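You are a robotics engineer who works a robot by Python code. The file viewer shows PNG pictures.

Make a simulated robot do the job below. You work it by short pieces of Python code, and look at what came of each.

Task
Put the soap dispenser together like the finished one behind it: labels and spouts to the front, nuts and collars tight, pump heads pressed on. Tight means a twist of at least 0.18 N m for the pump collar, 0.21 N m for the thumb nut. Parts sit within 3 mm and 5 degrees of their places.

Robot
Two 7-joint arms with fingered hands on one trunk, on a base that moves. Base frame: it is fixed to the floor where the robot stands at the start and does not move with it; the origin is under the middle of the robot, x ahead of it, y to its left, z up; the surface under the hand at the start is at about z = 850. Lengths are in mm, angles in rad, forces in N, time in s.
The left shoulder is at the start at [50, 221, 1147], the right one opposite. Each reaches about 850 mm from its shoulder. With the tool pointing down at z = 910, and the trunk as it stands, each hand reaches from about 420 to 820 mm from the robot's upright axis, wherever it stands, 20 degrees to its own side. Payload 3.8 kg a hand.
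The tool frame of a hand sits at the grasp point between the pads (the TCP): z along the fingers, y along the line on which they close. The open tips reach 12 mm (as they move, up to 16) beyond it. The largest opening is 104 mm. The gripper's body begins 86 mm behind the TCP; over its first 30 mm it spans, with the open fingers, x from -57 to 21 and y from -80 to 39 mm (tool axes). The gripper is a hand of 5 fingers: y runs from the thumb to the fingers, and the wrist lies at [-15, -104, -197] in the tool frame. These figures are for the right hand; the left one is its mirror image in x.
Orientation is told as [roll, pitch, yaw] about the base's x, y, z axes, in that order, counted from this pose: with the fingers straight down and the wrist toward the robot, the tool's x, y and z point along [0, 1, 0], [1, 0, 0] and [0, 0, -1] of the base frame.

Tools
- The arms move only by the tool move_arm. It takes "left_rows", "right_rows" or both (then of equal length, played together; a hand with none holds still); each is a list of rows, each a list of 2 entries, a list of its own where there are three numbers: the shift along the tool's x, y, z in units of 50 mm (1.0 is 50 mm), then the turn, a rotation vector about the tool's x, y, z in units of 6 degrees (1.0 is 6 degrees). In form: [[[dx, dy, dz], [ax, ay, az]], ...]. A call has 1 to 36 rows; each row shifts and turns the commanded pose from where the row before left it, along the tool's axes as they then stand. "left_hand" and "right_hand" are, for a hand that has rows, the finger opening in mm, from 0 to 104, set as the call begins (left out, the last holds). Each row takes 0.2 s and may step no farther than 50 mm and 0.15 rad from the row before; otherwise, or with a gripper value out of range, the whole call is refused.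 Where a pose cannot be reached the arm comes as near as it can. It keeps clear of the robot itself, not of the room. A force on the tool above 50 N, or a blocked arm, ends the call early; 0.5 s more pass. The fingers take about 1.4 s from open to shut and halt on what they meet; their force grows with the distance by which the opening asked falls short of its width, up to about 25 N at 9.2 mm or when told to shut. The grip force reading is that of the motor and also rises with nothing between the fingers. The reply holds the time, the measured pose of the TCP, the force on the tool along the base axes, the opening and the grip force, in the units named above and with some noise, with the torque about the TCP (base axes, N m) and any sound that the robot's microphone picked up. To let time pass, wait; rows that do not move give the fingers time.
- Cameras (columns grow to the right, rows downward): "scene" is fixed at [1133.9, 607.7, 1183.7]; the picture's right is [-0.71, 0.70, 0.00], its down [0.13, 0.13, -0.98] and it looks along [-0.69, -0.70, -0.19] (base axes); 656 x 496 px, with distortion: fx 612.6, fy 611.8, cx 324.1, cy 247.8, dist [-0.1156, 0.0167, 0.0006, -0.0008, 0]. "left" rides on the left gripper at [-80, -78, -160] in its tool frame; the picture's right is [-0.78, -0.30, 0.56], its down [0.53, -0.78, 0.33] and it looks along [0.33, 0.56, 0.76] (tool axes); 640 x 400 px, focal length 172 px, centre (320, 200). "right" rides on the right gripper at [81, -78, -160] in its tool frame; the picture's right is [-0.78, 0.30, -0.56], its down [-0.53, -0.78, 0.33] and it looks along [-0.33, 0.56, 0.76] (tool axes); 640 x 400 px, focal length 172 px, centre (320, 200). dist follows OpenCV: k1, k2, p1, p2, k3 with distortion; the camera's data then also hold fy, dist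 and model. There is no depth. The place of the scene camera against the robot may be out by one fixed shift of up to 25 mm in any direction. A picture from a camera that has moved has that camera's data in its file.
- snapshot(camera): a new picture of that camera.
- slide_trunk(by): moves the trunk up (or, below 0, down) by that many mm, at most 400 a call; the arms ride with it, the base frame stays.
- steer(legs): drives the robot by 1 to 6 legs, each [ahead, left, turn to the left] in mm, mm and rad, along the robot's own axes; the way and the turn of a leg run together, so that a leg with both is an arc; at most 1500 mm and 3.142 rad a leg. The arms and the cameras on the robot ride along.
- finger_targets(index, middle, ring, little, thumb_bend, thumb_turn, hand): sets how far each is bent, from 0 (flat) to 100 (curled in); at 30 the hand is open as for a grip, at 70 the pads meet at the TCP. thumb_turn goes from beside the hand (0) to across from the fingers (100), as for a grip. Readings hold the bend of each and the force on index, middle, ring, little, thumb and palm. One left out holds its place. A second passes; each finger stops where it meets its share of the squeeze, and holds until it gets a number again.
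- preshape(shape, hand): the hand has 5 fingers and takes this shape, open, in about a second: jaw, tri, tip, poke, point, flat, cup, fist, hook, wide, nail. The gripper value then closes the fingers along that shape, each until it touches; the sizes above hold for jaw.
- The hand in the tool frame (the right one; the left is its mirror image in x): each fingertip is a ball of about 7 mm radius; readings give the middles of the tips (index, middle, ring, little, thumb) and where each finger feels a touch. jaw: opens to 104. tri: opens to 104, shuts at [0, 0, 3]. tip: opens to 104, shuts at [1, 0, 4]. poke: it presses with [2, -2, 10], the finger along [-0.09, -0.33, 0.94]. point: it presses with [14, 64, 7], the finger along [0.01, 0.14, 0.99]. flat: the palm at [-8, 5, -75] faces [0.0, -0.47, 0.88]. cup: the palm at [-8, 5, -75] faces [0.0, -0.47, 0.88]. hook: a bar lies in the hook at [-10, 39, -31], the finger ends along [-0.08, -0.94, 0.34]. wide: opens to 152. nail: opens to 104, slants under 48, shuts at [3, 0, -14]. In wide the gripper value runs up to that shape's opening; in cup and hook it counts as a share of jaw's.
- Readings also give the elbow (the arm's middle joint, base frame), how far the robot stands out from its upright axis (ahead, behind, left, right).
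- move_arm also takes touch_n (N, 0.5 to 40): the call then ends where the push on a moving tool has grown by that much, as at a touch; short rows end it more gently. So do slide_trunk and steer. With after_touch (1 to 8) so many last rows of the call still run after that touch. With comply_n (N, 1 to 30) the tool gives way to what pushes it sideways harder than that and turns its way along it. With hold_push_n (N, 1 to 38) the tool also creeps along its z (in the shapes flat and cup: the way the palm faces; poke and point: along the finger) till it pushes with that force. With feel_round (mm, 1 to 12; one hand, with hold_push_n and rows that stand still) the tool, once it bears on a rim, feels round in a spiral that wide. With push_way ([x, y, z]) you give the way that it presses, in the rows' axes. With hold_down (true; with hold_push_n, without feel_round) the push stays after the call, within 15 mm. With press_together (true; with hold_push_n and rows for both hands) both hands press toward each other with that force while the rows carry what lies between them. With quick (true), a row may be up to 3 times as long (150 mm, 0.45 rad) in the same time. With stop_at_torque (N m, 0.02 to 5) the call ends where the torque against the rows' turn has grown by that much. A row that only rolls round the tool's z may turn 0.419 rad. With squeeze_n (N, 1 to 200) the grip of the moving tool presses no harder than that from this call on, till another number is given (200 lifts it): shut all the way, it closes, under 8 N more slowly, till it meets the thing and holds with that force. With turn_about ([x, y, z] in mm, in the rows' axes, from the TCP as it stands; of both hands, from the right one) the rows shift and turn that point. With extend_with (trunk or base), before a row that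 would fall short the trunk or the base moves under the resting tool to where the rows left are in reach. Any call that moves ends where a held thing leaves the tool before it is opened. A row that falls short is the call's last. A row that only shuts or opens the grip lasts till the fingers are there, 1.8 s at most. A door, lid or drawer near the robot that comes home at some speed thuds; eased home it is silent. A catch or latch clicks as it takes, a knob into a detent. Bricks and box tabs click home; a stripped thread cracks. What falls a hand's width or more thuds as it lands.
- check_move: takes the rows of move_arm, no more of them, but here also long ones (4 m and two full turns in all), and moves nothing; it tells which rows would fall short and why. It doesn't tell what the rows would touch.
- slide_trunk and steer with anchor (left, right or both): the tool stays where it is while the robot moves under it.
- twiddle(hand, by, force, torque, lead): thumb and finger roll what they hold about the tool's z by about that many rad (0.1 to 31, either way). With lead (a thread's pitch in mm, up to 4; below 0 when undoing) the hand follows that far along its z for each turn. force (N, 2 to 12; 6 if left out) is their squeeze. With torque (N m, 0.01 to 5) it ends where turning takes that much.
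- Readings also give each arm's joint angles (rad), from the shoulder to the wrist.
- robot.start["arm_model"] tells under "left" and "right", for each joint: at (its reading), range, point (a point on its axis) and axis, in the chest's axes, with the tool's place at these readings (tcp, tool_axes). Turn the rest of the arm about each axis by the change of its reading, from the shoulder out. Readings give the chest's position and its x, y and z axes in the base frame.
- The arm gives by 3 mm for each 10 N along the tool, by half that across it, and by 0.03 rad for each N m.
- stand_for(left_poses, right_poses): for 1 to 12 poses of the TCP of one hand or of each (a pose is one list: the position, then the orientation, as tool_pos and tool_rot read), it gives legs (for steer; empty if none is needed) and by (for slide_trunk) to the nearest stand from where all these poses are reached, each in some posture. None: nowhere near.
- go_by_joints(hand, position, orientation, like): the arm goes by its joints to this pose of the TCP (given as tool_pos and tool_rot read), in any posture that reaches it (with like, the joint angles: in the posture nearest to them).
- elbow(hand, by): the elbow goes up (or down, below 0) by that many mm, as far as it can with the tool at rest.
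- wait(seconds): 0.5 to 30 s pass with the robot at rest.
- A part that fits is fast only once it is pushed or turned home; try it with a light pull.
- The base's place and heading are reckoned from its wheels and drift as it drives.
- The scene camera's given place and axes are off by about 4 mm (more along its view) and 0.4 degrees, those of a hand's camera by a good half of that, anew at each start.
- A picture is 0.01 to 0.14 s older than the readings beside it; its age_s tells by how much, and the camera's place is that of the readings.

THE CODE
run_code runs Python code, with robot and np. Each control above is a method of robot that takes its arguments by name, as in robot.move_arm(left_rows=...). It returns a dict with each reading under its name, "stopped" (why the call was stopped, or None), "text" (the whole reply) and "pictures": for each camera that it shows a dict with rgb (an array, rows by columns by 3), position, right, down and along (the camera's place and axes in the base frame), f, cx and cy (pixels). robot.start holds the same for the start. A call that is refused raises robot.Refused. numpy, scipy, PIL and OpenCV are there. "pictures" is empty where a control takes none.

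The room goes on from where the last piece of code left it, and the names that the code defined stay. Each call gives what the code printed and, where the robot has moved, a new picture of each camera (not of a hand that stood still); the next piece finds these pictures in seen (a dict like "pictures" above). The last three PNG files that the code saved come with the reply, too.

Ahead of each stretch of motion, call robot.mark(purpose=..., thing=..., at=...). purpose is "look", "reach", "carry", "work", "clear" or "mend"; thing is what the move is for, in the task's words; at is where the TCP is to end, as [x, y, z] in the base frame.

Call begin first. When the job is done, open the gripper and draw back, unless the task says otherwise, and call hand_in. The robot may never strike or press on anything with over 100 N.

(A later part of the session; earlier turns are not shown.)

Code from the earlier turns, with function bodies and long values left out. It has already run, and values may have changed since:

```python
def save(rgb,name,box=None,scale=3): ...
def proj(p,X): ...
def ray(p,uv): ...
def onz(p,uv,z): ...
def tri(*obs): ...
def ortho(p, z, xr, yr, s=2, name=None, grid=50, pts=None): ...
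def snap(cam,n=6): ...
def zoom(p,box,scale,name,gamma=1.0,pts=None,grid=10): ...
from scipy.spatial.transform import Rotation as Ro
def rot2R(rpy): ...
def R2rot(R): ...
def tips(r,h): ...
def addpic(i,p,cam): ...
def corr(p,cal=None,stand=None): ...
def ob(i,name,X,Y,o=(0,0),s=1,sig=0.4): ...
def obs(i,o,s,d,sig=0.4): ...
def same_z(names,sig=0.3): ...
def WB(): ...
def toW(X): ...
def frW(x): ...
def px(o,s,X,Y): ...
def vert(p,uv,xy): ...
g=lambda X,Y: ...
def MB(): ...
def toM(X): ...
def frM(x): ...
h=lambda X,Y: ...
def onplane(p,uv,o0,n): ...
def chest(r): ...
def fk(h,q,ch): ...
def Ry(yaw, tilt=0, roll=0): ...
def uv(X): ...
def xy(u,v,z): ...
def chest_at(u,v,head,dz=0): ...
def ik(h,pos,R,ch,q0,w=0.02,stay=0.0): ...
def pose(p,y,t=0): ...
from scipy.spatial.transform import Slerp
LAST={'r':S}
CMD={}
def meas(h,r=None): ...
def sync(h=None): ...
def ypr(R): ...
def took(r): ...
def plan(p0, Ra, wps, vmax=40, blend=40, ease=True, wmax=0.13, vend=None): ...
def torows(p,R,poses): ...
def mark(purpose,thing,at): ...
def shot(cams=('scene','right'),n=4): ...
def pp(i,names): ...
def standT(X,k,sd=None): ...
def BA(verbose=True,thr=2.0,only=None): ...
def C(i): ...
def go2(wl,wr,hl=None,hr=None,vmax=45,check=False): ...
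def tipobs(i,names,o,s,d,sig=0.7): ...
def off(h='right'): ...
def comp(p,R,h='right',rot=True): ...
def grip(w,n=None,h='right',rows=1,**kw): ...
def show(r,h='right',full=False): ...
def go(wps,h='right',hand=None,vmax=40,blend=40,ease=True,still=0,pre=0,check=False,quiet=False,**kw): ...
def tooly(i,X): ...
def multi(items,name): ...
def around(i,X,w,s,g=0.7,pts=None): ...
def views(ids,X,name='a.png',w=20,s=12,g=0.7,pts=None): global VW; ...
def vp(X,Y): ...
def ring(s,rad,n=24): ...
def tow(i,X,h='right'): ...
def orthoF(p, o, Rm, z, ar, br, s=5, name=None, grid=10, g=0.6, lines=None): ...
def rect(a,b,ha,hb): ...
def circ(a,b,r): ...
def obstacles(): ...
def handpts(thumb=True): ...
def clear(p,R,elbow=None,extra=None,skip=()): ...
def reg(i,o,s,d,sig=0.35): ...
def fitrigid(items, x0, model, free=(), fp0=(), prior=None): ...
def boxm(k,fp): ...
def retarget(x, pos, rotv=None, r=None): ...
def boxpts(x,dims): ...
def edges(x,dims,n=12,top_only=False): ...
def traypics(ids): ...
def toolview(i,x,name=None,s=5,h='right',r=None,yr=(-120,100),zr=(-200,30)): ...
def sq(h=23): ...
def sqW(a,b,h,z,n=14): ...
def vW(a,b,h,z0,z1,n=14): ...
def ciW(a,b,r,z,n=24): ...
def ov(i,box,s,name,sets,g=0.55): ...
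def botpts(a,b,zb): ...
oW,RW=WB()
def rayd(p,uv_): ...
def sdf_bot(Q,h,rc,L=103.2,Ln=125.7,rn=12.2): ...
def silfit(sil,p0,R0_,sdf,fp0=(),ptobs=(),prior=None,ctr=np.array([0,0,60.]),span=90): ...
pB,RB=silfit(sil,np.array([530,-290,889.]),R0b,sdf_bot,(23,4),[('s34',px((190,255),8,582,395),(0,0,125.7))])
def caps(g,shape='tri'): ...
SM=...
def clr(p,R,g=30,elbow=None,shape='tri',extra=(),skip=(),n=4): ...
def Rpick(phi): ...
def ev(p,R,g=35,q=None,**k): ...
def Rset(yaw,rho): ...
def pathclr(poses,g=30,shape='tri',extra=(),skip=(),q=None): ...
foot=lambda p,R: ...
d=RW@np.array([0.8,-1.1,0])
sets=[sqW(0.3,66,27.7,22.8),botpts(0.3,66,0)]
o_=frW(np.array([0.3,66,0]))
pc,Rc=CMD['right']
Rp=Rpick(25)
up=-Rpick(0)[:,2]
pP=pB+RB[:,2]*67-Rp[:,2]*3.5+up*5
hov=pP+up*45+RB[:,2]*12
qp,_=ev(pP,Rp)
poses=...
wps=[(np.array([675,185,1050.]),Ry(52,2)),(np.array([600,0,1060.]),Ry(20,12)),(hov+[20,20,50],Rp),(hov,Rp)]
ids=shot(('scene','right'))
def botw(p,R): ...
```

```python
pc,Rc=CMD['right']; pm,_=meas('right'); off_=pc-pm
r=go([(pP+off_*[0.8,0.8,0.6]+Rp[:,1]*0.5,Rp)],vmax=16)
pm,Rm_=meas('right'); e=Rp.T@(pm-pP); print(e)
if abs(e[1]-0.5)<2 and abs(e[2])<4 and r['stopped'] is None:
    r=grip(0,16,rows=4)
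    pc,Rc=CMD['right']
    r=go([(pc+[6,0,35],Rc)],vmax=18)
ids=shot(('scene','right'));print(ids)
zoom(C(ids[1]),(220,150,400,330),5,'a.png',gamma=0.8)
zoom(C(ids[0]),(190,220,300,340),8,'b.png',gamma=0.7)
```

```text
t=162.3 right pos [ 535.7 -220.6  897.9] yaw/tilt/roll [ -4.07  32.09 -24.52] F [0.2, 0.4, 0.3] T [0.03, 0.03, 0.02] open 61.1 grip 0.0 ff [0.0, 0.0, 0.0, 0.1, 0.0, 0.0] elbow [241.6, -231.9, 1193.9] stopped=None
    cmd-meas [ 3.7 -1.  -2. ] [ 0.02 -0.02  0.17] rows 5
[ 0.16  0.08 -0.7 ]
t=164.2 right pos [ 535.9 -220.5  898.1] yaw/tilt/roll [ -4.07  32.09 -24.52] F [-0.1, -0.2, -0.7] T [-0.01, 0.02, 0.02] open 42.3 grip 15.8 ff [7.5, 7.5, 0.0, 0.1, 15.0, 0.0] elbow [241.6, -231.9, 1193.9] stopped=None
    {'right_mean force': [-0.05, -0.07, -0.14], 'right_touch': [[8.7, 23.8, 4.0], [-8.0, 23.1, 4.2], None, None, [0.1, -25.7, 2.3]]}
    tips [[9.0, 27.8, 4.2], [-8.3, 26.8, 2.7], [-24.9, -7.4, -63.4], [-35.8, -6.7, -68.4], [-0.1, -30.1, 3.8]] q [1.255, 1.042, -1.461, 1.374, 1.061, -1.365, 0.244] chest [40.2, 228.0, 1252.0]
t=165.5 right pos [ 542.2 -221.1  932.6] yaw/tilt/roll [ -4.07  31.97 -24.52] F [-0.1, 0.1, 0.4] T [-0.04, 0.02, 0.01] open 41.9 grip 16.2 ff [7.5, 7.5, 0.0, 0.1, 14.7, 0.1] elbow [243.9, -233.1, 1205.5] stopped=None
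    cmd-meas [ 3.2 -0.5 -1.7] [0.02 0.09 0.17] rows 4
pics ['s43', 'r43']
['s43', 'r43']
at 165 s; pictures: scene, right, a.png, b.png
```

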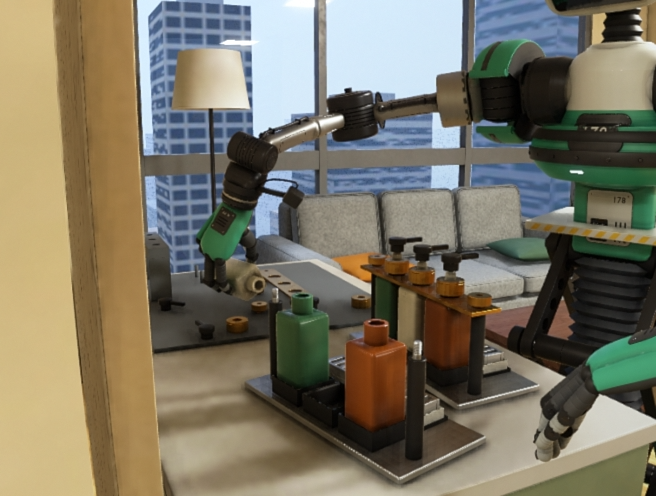

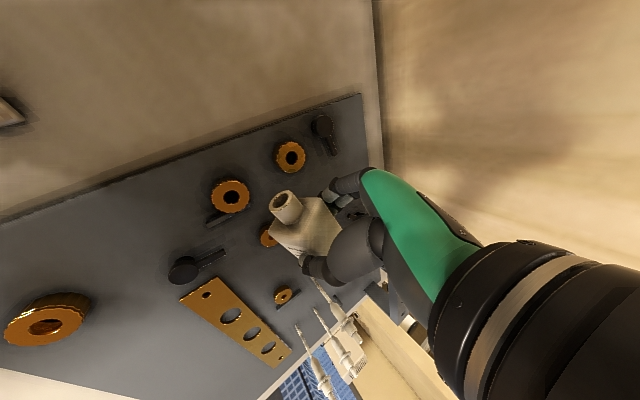

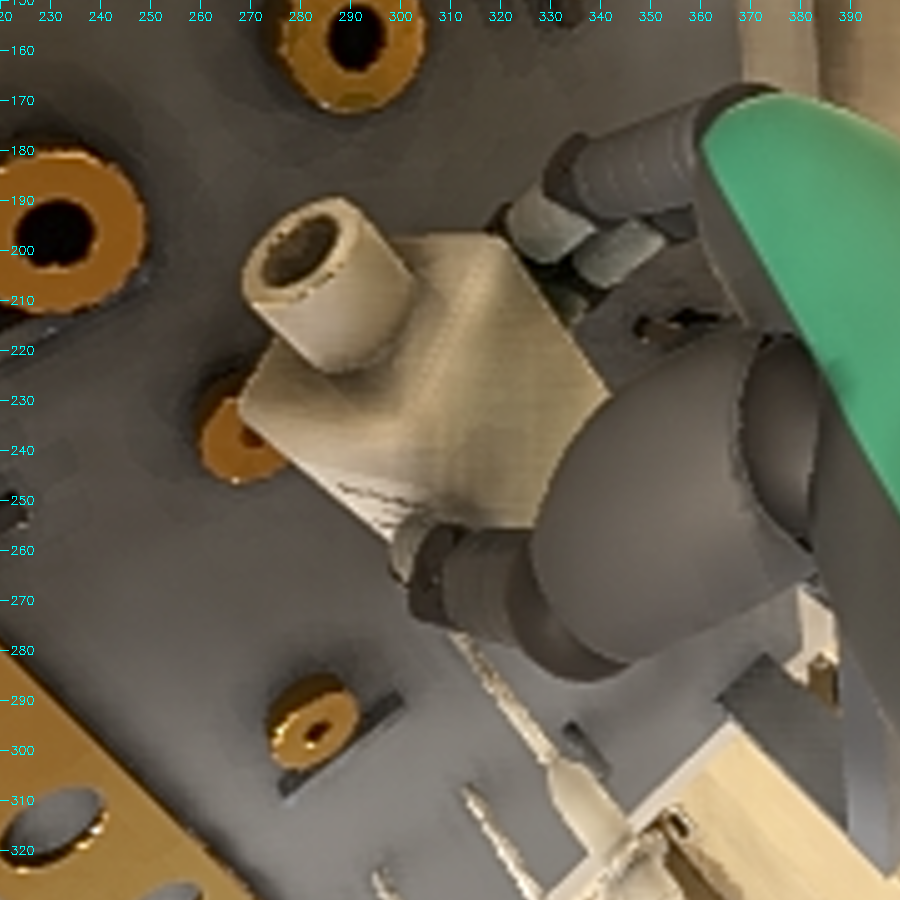

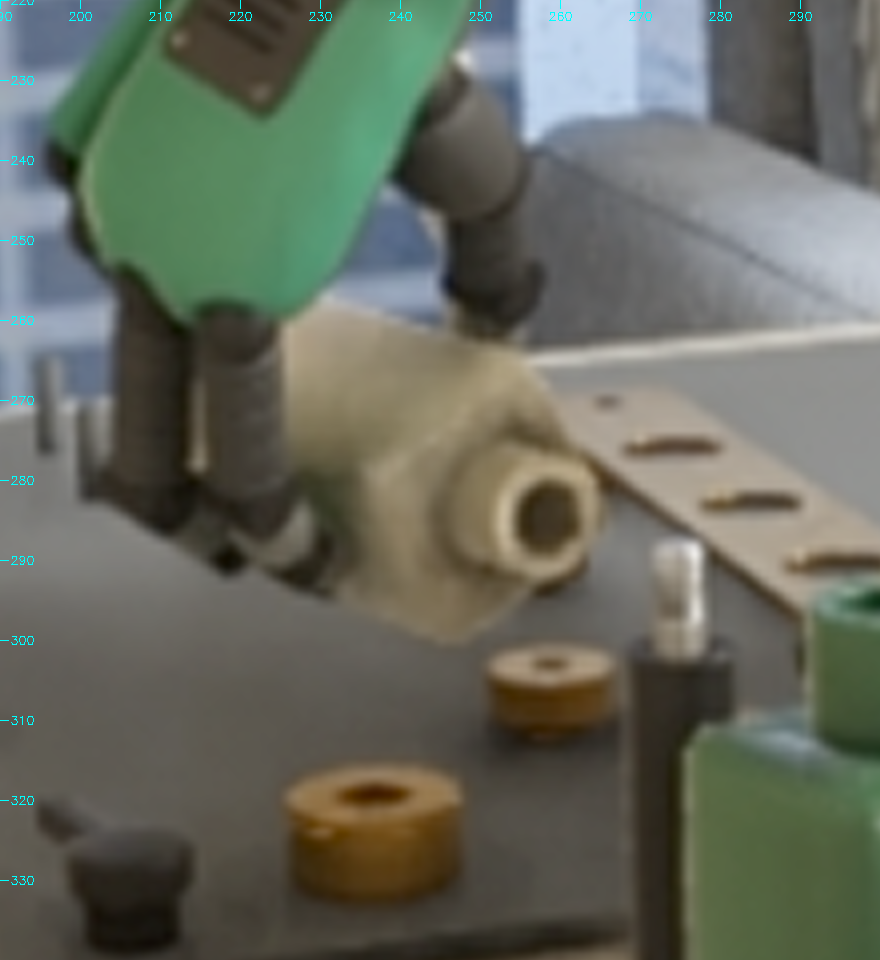

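```python
pm,Rm_=meas('right'); pg=np.array([535.9,-220.5,898.1])
Rtb=Rm_.T@RB; ptb=Rm_.T@(pB-pg); print(ptb,Rtb.round(2))
def Rbot(nyaw):
    n=np.array([np.cos(np.radians(nyaw)),np.sin(np.radians(nyaw)),0]);z=np.array([0,0,1.]);return np.c_[n,np.cross(z,n),z]
Rs=Rbot(173)@Rtb.T; foot=np.array([617,-62,852.7+16]); ps=foot-Rs@ptb; print(ps)
pc,Rc=CMD['right']
sl=Slerp([0,1],Ro.from_matrix([Rc,Rs]))
wps=[(pc+[12,20,45],sl(0.15).as_matrix()),(ps+[-10,-20,55],sl(0.85).as_matrix()),(ps+[2,0,0],Rs)]
poses=go(wps,check=True,vmax=30)
for k in('cr1','cr2'): SM.pop(k,None)
BX=[(ptb+Rtb[:,2]*20,ptb+Rtb[:,2]*100,33)]
pathclr(poses,30,extra=BX,skip=('mat',))
```

```text
[-58.81   0.03  37.26] [[-0.   -0.42  0.91]
 [-1.    0.   -0.  ]
 [-0.   -0.91 -0.42]]
[616.04 -70.96 937.73]
15 every row is in reach
margin 0.59 [('colA', 31), ('nutA', 33), ('colB', 33), ('headA', 38), ('pump1', 63), ('post1', 69), ('headB', 80)]
at 165 s; pictures: scene
```

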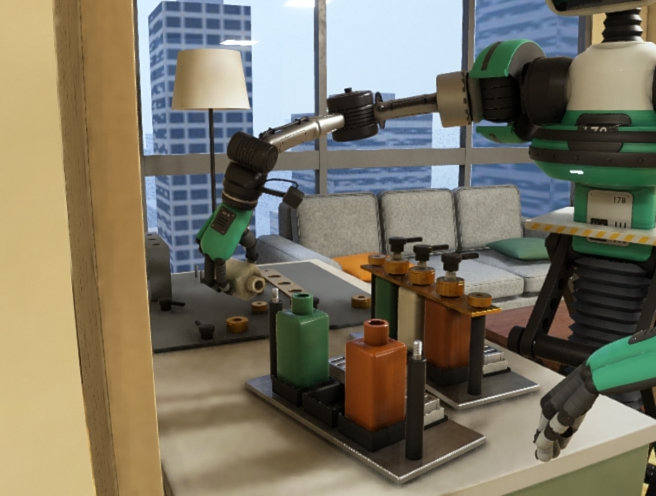

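```python
r=go(wps,vmax=30)
ids=shot(('scene','right','left'));print(ids)
pm,Rm_=meas('right'); print(clr(pm,Rm_,30,np.array(r['right_elbow'])))
B=botw(pm+Rm_@ptb,Rm_@Rtb)
ov(ids[1],(220,150,400,330),5,'a.png',[B],g=0.8)
ov(ids[0],(200,230,320,370),7,'b.png',[B],g=0.7)
```

```text
t=168.8 right pos [615.5 -68.9 938. ] yaw/tilt/roll [-7.1   0.46 65.15] F [0.5, 0.4, -1.2] T [-0.03, 0.0, 0.02] open 41.8 grip 15.9 ff [7.5, 7.6, 0.0, 0.0, 14.9, 0.0] elbow [180.3, -236.3, 1118.9] stopped=None
    cmd-meas [ 2.5 -2.1 -0.3] [-0.11 -0.3   0.01] rows 15
pics ['s44', 'r44', 'l44']
['s44', 'r44', 'l44']
[('headA', 39), ('colA', 41), ('mat', 51), ('pump1', 64)]
at 169 s; pictures: scene, right, a.png, b.png
```

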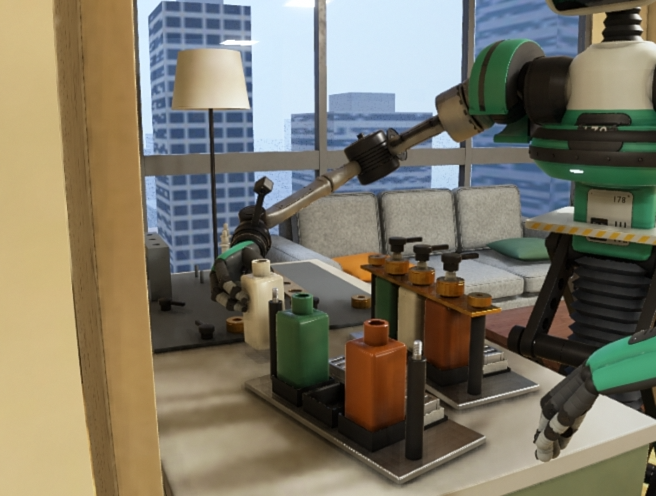

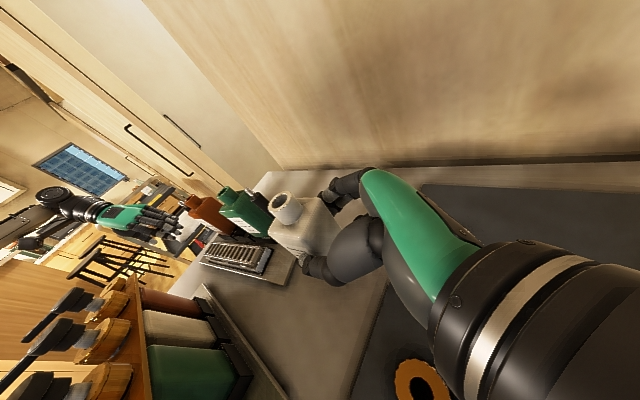

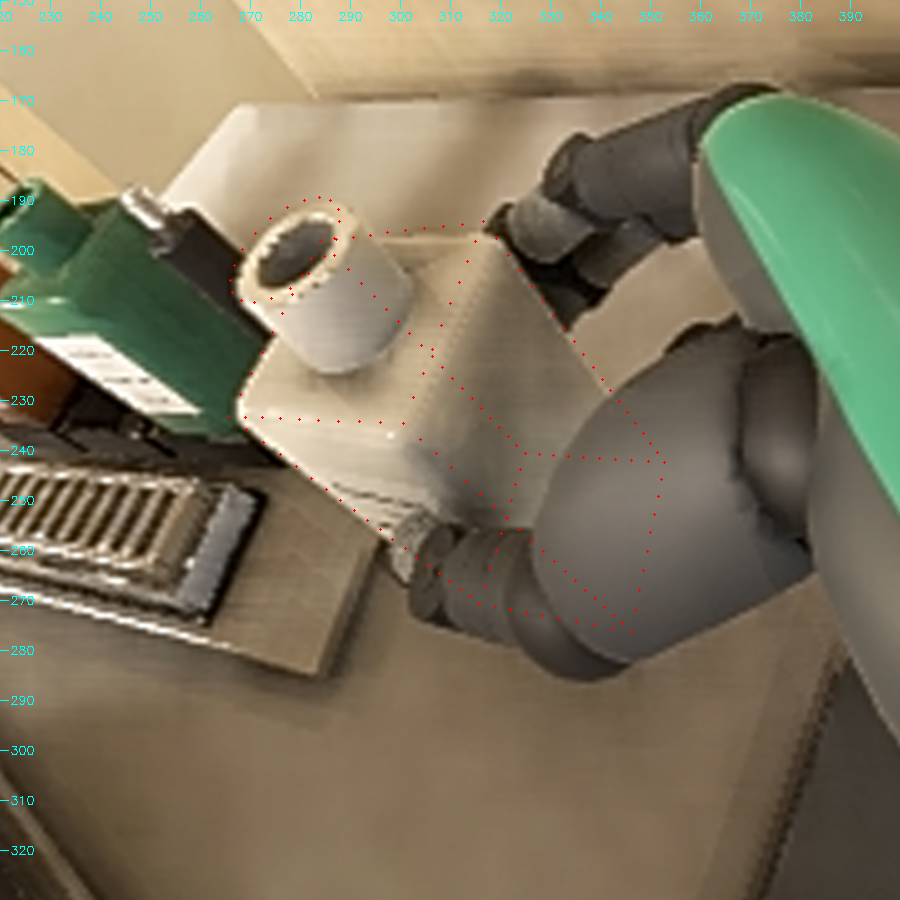

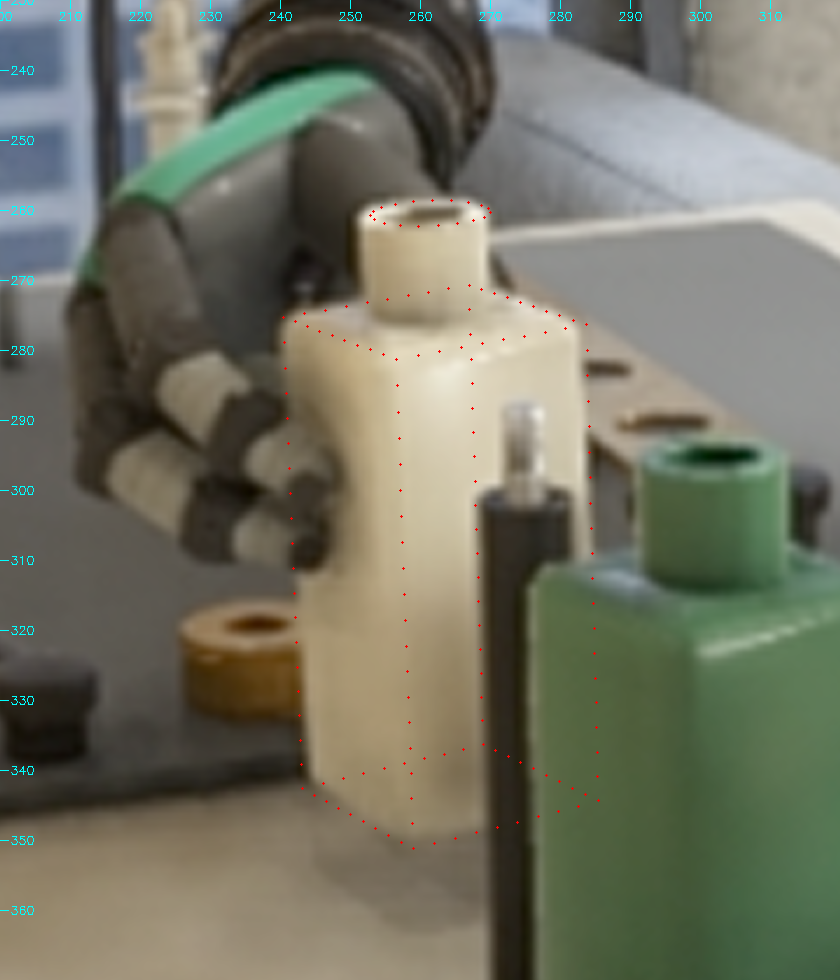

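```python
pc,Rc=CMD['right']
r=go([(pc+[0,0,-22],Rc)],vmax=4,ease=False,touch_n=3)
pm,Rm_=meas('right'); ft=pm+Rm_@ptb; print('foot',ft)
assert r['stopped'] is not None and ft[2]<857
r=grip(64,rows=2)
ids=shot(('scene','right'));print(ids)
pm,Rm_=meas('right')
B=botw(ft,Rbot(173))
ov(ids[1],(220,150,400,330),5,'a.png',[B],g=0.8)
ov(ids[0],(200,230,320,370),7,'b.png',[B],g=0.7)
```

```text
t=170.8 right pos [615.8 -69.4 920.1] yaw/tilt/roll [-7.1   0.57 65.15] F [-0.1, -0.5, 1.4] T [0.01, -0.06, -0.01] open 42.5 grip 16.3 ff [7.6, 7.5, 0.0, 0.0, 15.3, 0.0] elbow [177.5, -225.1, 1096.0] stopped=stopped in row 6 (right hand): the force on the tool changed by as much as was asked; the commanded pose now lies on the row's line, as far along as the tool got
    cmd-meas [ 2.2 -1.6  0. ] [-0.12 -0.41  0.01] rows 6
foot [616.26 -60.29 851.08]
t=172.7 right pos [614.5 -69.3 918.5] yaw/tilt/roll [-7.1   0.57 65.15] F [0.3, 0.5, 0.6] T [0.0, 0.0, 0.02] open 64.4 grip 0.1 ff [0.0, 0.0, 0.1, 0.0, 0.0, 0.0] elbow [176.7, -223.1, 1095.3] stopped=None
    {'right_mean force': [-0.09, -0.05, 0.15]}
    tips [[9.5, 39.0, 3.9], [-9.5, 38.7, 3.5], [-24.6, -6.6, -56.1], [-36.9, -8.4, -62.3], [0.1, -39.6, 3.1]] q [0.485, 0.965, -0.646, 1.206, 2.464, -0.693, -0.307] chest [40.8, 227.3, 1251.8]
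pics ['s45', 'r45']
['s45', 'r45']
at 173 s; pictures: scene, right, a.png, b.png
```

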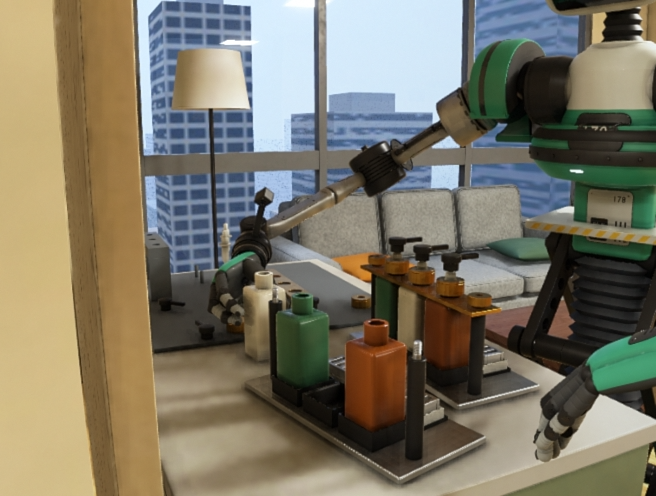

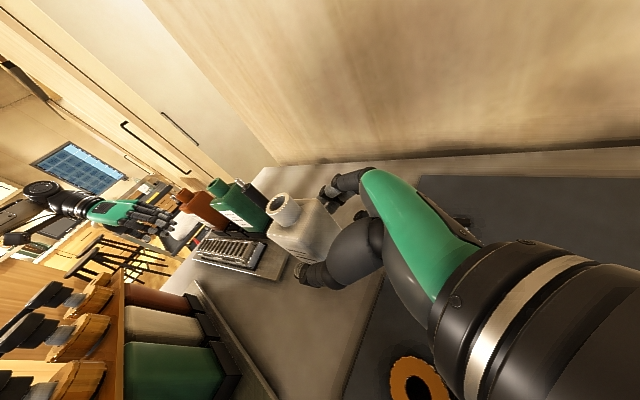

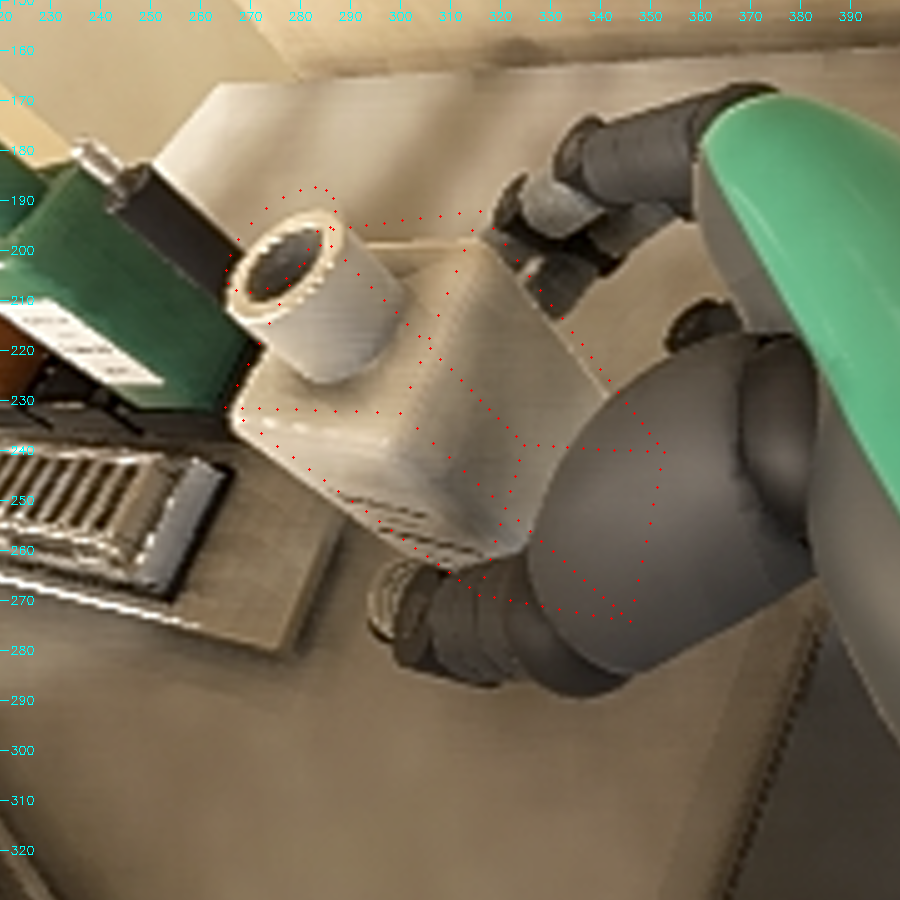

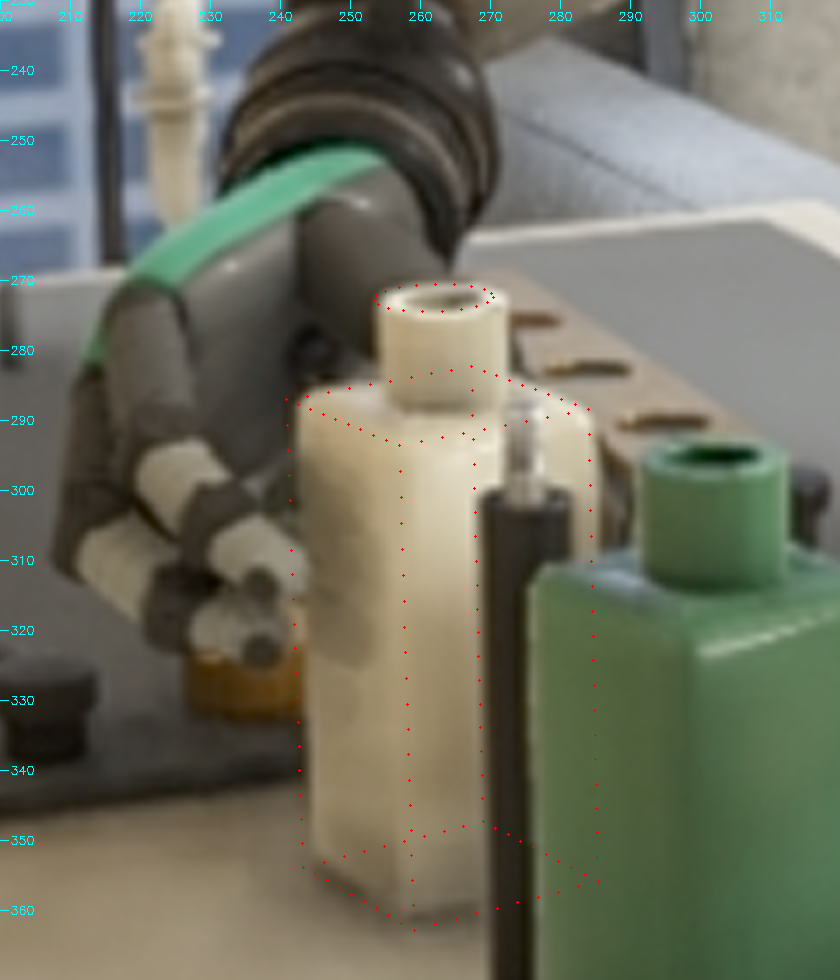

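```python
nk=tri((C('r45'),px((220,150),5,285,267)),(C('s45'),px((200,230),7,445,300))); print(nk)
nk=np.array(nk[0] if isinstance(nk,tuple) else nk)
assert np.linalg.norm(nk[:2]-[615,-61])<5
Rt=Ry(-7); tgt=np.array([nk[0],nk[1],851+94.5])+Rt[:,1]*0.7
pc,Rc=CMD['right']; sl=Slerp([0,1],Ro.from_matrix([Rc,Rt]))
off_=np.array([3.0,-1.3,-0.5])
wps=[(0.5*(pc+tgt+off_)+[0,-4,10],sl(0.5).as_matrix()),(tgt+off_,Rt)]
poses=go(wps,check=True,vmax=20)
r=go(wps,vmax=20)
pm,Rm_=meas('right'); e=Rt.T@(pm-tgt); print(e)
ids=shot(('scene','right'));print(ids)
B=botw(np.array([nk[0],nk[1],851]),Rbot(173))
ov(ids[1],(240,170,370,290),7,'a.png',[B],g=0.8)
ov(ids[0],(200,230,320,370),7,'b.png',[B],g=0.7)
```

```text
(array([610.8, -62.8, 974.8]), [0.4, 0.4])
11 every row is in reach
t=175.4 right pos [611.4 -64.3 944. ] yaw/tilt/roll [-6.99  0.23  0.11] F [-0.2, 0.5, -0.1] T [-0.02, 0.0, -0.02] open 64.4 grip 0.0 ff [0.0, 0.1, 0.0, 0.1, 0.0, 0.0] elbow [228.3, -238.7, 1176.7] stopped=None
    cmd-meas [3.1 0.1 1. ] [-0.14 -0.21 -0.01] rows 11
[-1.42  0.08  1.5 ]
pics ['s46', 'r46']
['s46', 'r46']
at 175 s; pictures: scene, right, a.png, b.png
```

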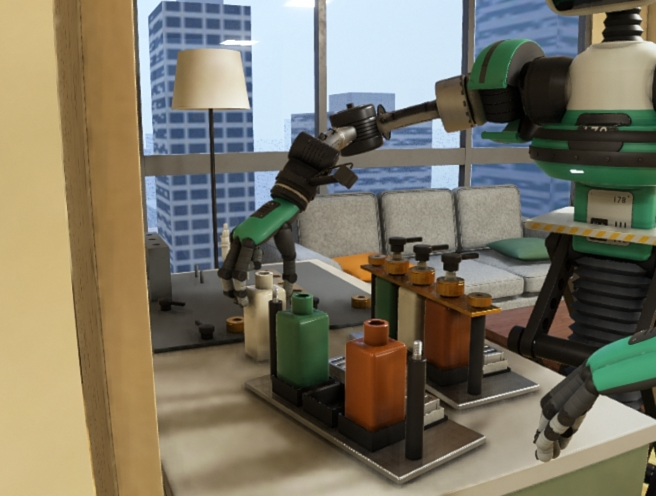

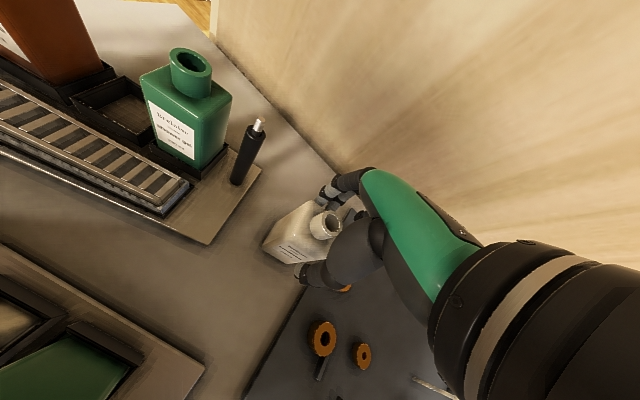

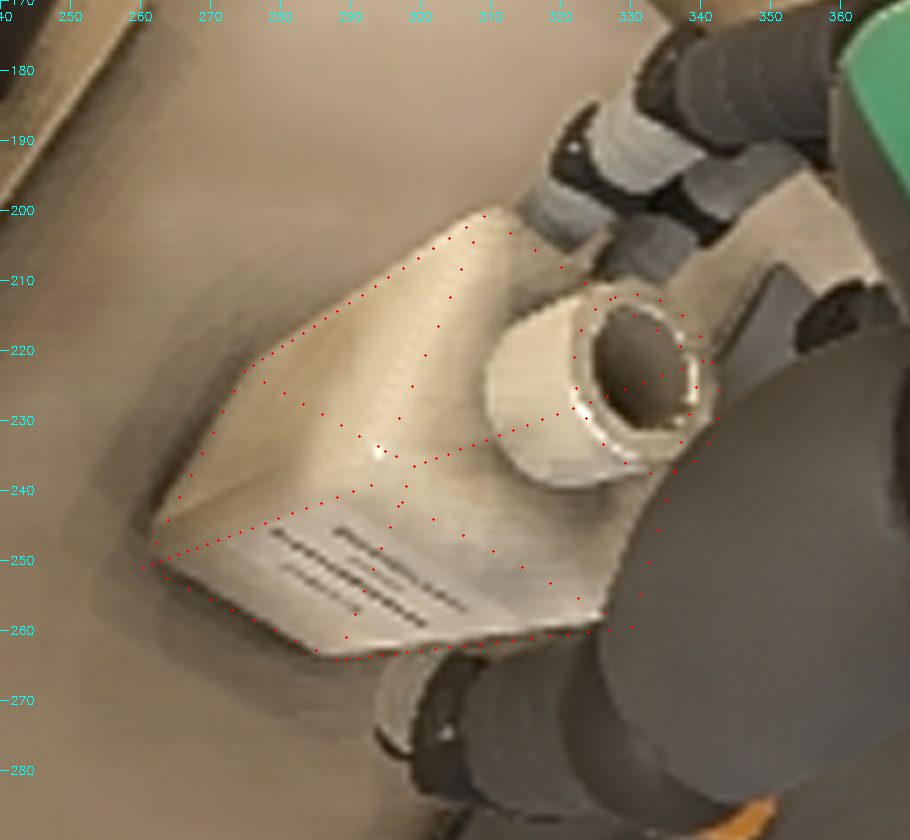

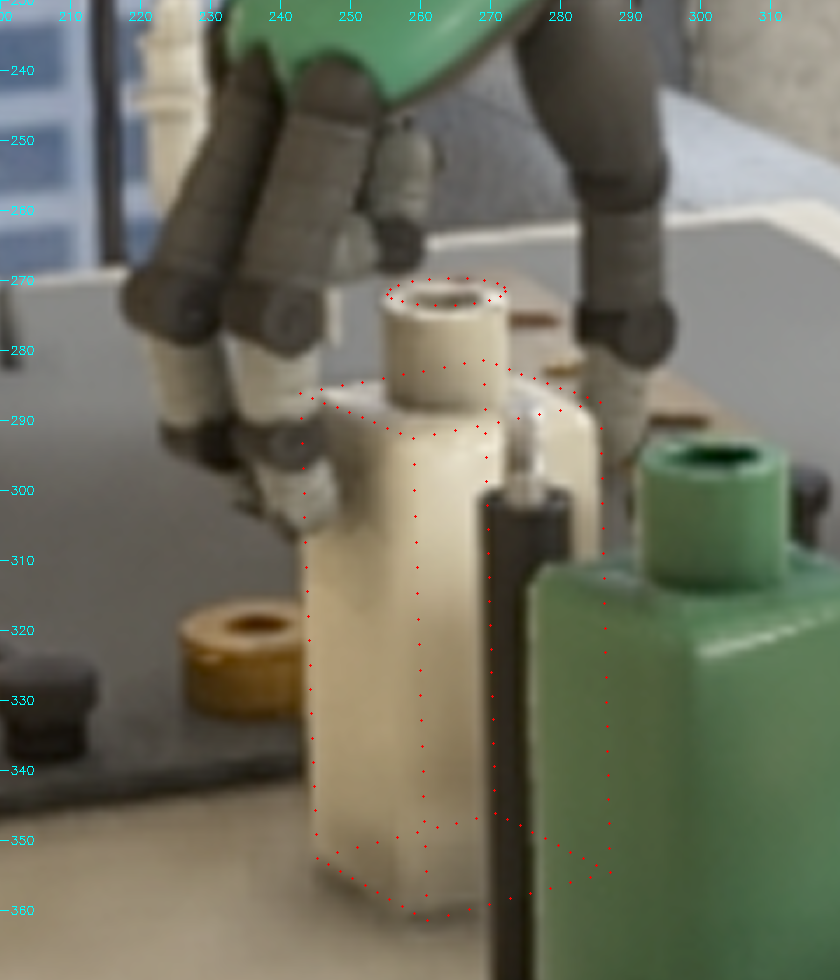

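```python
pc,Rc=CMD['right']
r=go([(pc+[2.2,1.2,1.0],Rc)],hand=0,squeeze_n=16,still=5,vmax=4)
show(r,'right',True)
hv=frW(np.array([0.3,0,22.8+94+10]))+Rt[:,1]*0.7
mark('carry','cream bottle',hv-[0,0,33])
pc,Rc=CMD['right']
off_=np.array([3.0,-0.8,-0.3])
wps=[(pc+[-5,0,75],Rc),(np.array([590,30,1055.]),Rc),(np.array([605,150,1075.]),Rc),(hv+off_+[-12,0,75],Rc),(hv+off_+[0,0,40],Rc),(hv+off_,Rc)]
wps=[(pc+[0,0,110],Rc),(np.array([640,30,1115.]),Rc),(hv+off_+[0,0,130],Rc),(hv+off_,Rc)]
poses=go(wps,check=True,vmax=40)
BX=[((0,-0.7,10),(0,-0.7,66),30)]
pathclr(poses,28,extra=BX,skip=('mat',))
```

```text
t=177.3 right pos [613.3 -62.  945.3] yaw/tilt/roll [-6.99  0.23  0.11] F [-0.2, -0.1, -0.1] T [0.02, -0.04, 0.01] open 41.1 grip 15.5 ff [8.0, 7.1, 0.1, 0.1, 15.2, 0.0] elbow [228.7, -235.4, 1174.8] stopped=None
    {'right_mean force': [0.24, -0.02, 0.17]}
    cmd-meas [ 3.4 -1.   0.7] [-0.14 -0.21 -0.01] rows 7
t=177.3 right pos [613.3 -62.  945.3] yaw/tilt/roll [-6.99  0.23  0.11] F [-0.2, -0.1, -0.1] T [0.02, -0.04, 0.01] open 41.1 grip 15.5 ff [8.0, 7.1, 0.1, 0.1, 15.2, 0.0] elbow [228.7, -235.4, 1174.8] stopped=None
    {'right_mean force': [0.24, -0.02, 0.17], 'right_touch': [[9.4, 23.2, 4.0], [-8.5, 22.3, 4.5], None, None, [-0.1, -26.4, 2.5]]}
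    tips [[8.7, 26.9, 3.8], [-9.6, 26.7, 4.2], [-24.6, -6.8, -61.8], [-35.8, -8.3, -67.2], [-0.1, -31.5, 3.9]] q [1.103, 1.065, -1.234, 1.73, 0.817, -1.045, 0.911] chest [41.0, 227.3, 1251.4]
14 every row is in reach
margin 0.66 [('green', 5), ('orange', 5), ('greenN', 23), ('orangeN', 23), ('post1', 34), ('colA', 60), ('headA', 69)]
at 177 s; pictures: scene, right
```

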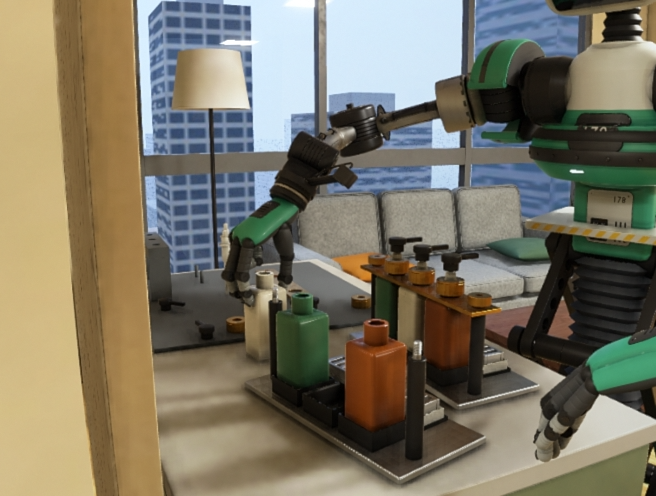

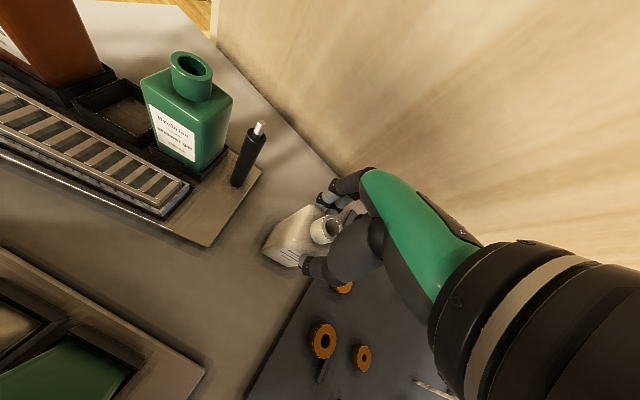

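```python
hv=frW(np.array([0.3,0,22.8+94.5+10]))+Rt[:,1]*1.5
wps=[(pc+[0,0,110],Rc),(np.array([640,30,1115.]),Rc),(hv+off_+[0,0,135],Rc),(hv+off_,Rc)]
r=go(wps,vmax=34,blend=30)
ids=shot(('scene','right','left'));print(ids)
pm,Rm_=meas('right'); bw=toW(pm+Rm_@np.array([0,-1.5,94.5])); print(bw)
def botpts(a,b,zb,h=22.6): return np.vstack([sqW(a,b,h,zb),vW(a,b,h,zb,zb+103),ciW(a,b,12.3,zb+125.7)])
sets=[sqW(0.3,0,27.7,22.8),botpts(*bw)]
ov(ids[0],(290,265,390,425),7,'a.png',sets)
ov(ids[1],(235,185,355,285),9,'b.png',sets)
ov(ids[2],(220,30,330,150),8,'c.png',sets)
```

```text
t=181.1 right pos [688.  158.  984.6] yaw/tilt/roll [-6.99  0.23  0.11] F [0.2, -0.4, -0.6] T [-0.01, -0.02, 0.0] open 40.6 grip 15.4 ff [7.4, 7.5, 0.0, 0.0, 14.8, 0.0] elbow [348.7, -77.9, 1176.3] stopped=None
    cmd-meas [ 2.6 -0.6  1.2] [-0.14 -0.21 -0.01] rows 17
pics ['s47', 'r47', 'l47']
['s47', 'r47', 'l47']
[ 0.37 -0.01 31.3 ]
at 181 s; pictures: scene, right, a.png, b.png, c.png
```

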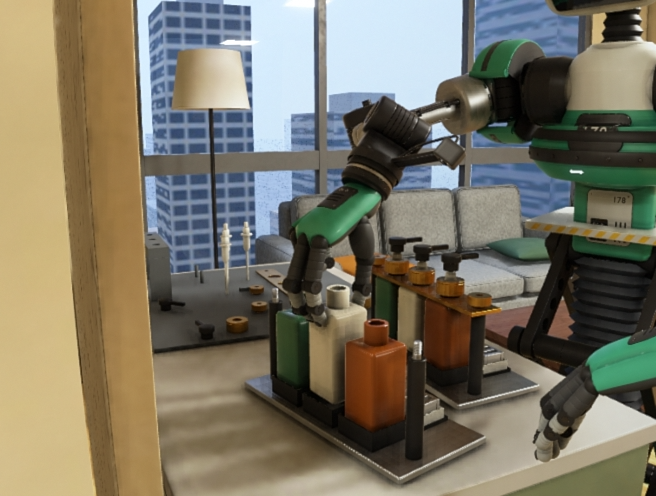

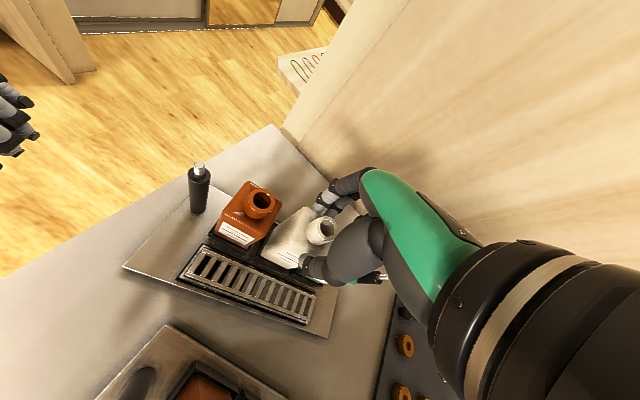

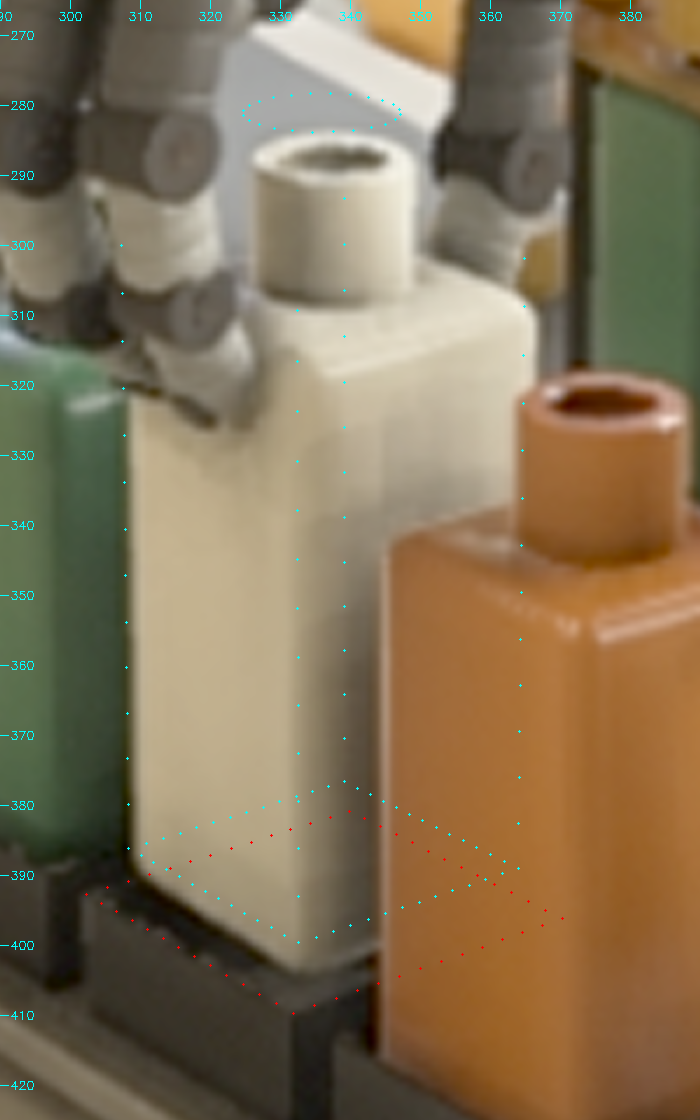

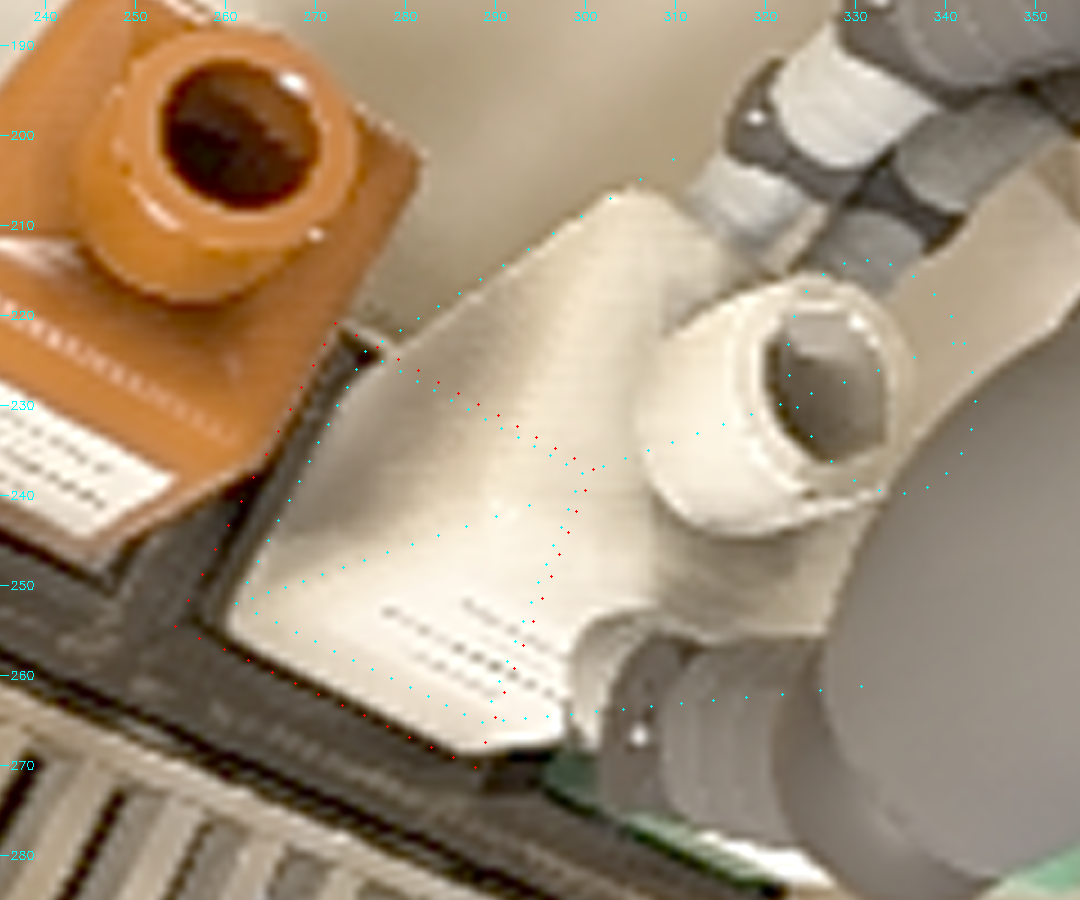

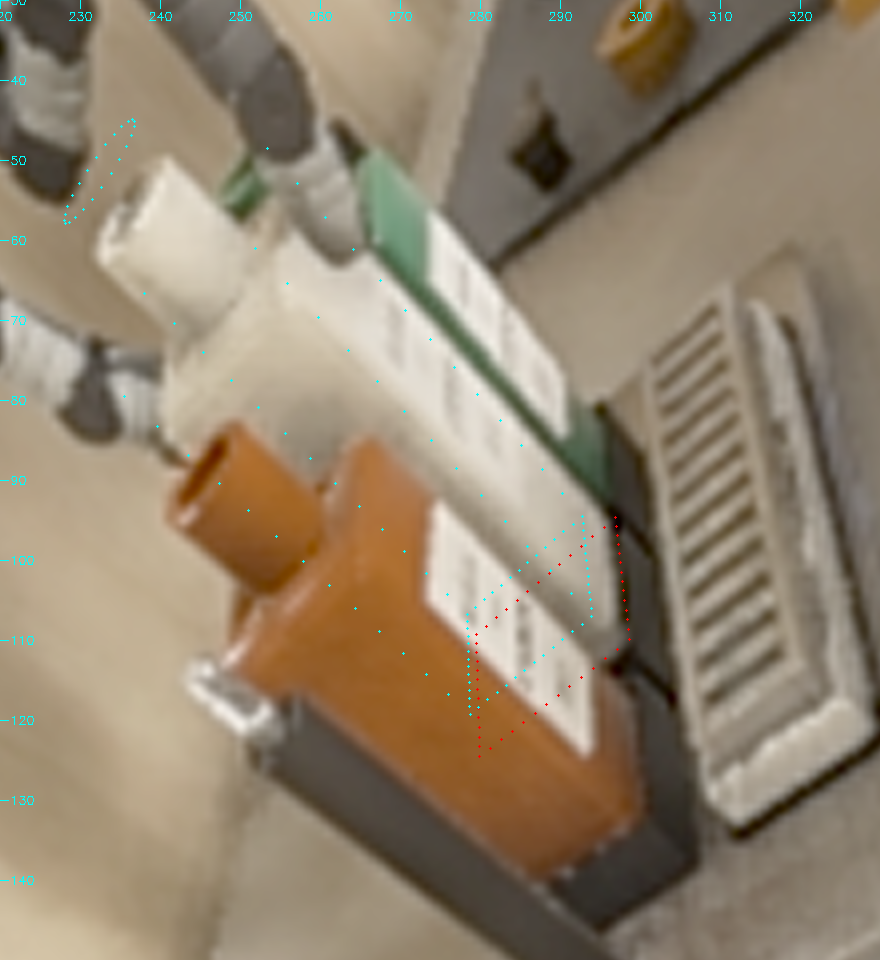

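```python
def sdfb(Q): return sdf_bot(Q,22.9,3.0)
sil=[('s47',(290,265),7,[(131,420),(132,600),(134,850),(180,902),(250,945),(360,958),(537,330),(537,370),(254,200),(254,270),(415,200),(414,260),(335,132),(480,278)]),
('r47',(235,185),9,[(560,228),(470,292),(410,340),(310,432),(250,550),(280,662),(400,720),(520,748),(720,305),(820,272),(850,507),(912,380)]),
('l47',(220,30),8,[(400,278),(500,395),(600,520),(618,600),(140,300),(205,205),(130,190)])]
pF,RF=silfit(sil,frW(np.array([0.3,0,25.5])),Rbot(173),sdfb,(),[('s47',px((290,265),7,337,158),(0,0,125.7)),('r47',px((235,185),9,828,388),(0,0,125.7))])
print(toW(pF),np.degrees(Ro.from_matrix(RF@Rbot(172.97).T).as_rotvec()))
B=botw(pF,RF)
ov('s47',(290,265,390,425),7,'a.png',[sqW(0.3,0,27.7,22.8),B])
ov('r47',(235,185,355,285),9,'b.png',[sqW(0.3,0,27.7,22.8),B,sqW(0.3,66,27.7,22.8),ciW(0.3,66,12.2,125.7)])
```

```text
res [ 1.9  2.2  2.6  0.8  1.1 -0.5  0.6  0.6  0.6 -0.6  0.2  0.1  1.   1.4  0.3  0.4 -0.3  0.9  1.1 -0.2  0.2  1.9 -4.9  0.6 -0.8  0.2  2.8  2.  -0.3
  0.8  0.7 -1.2  0.1 -0.3  0.3 -0.2 -0.6  0.1 -0.3]
free []
[-3.6  -0.6  23.85] [-1.18  1.57  0.67]
at 181 s; pictures: a.png, b.png
```

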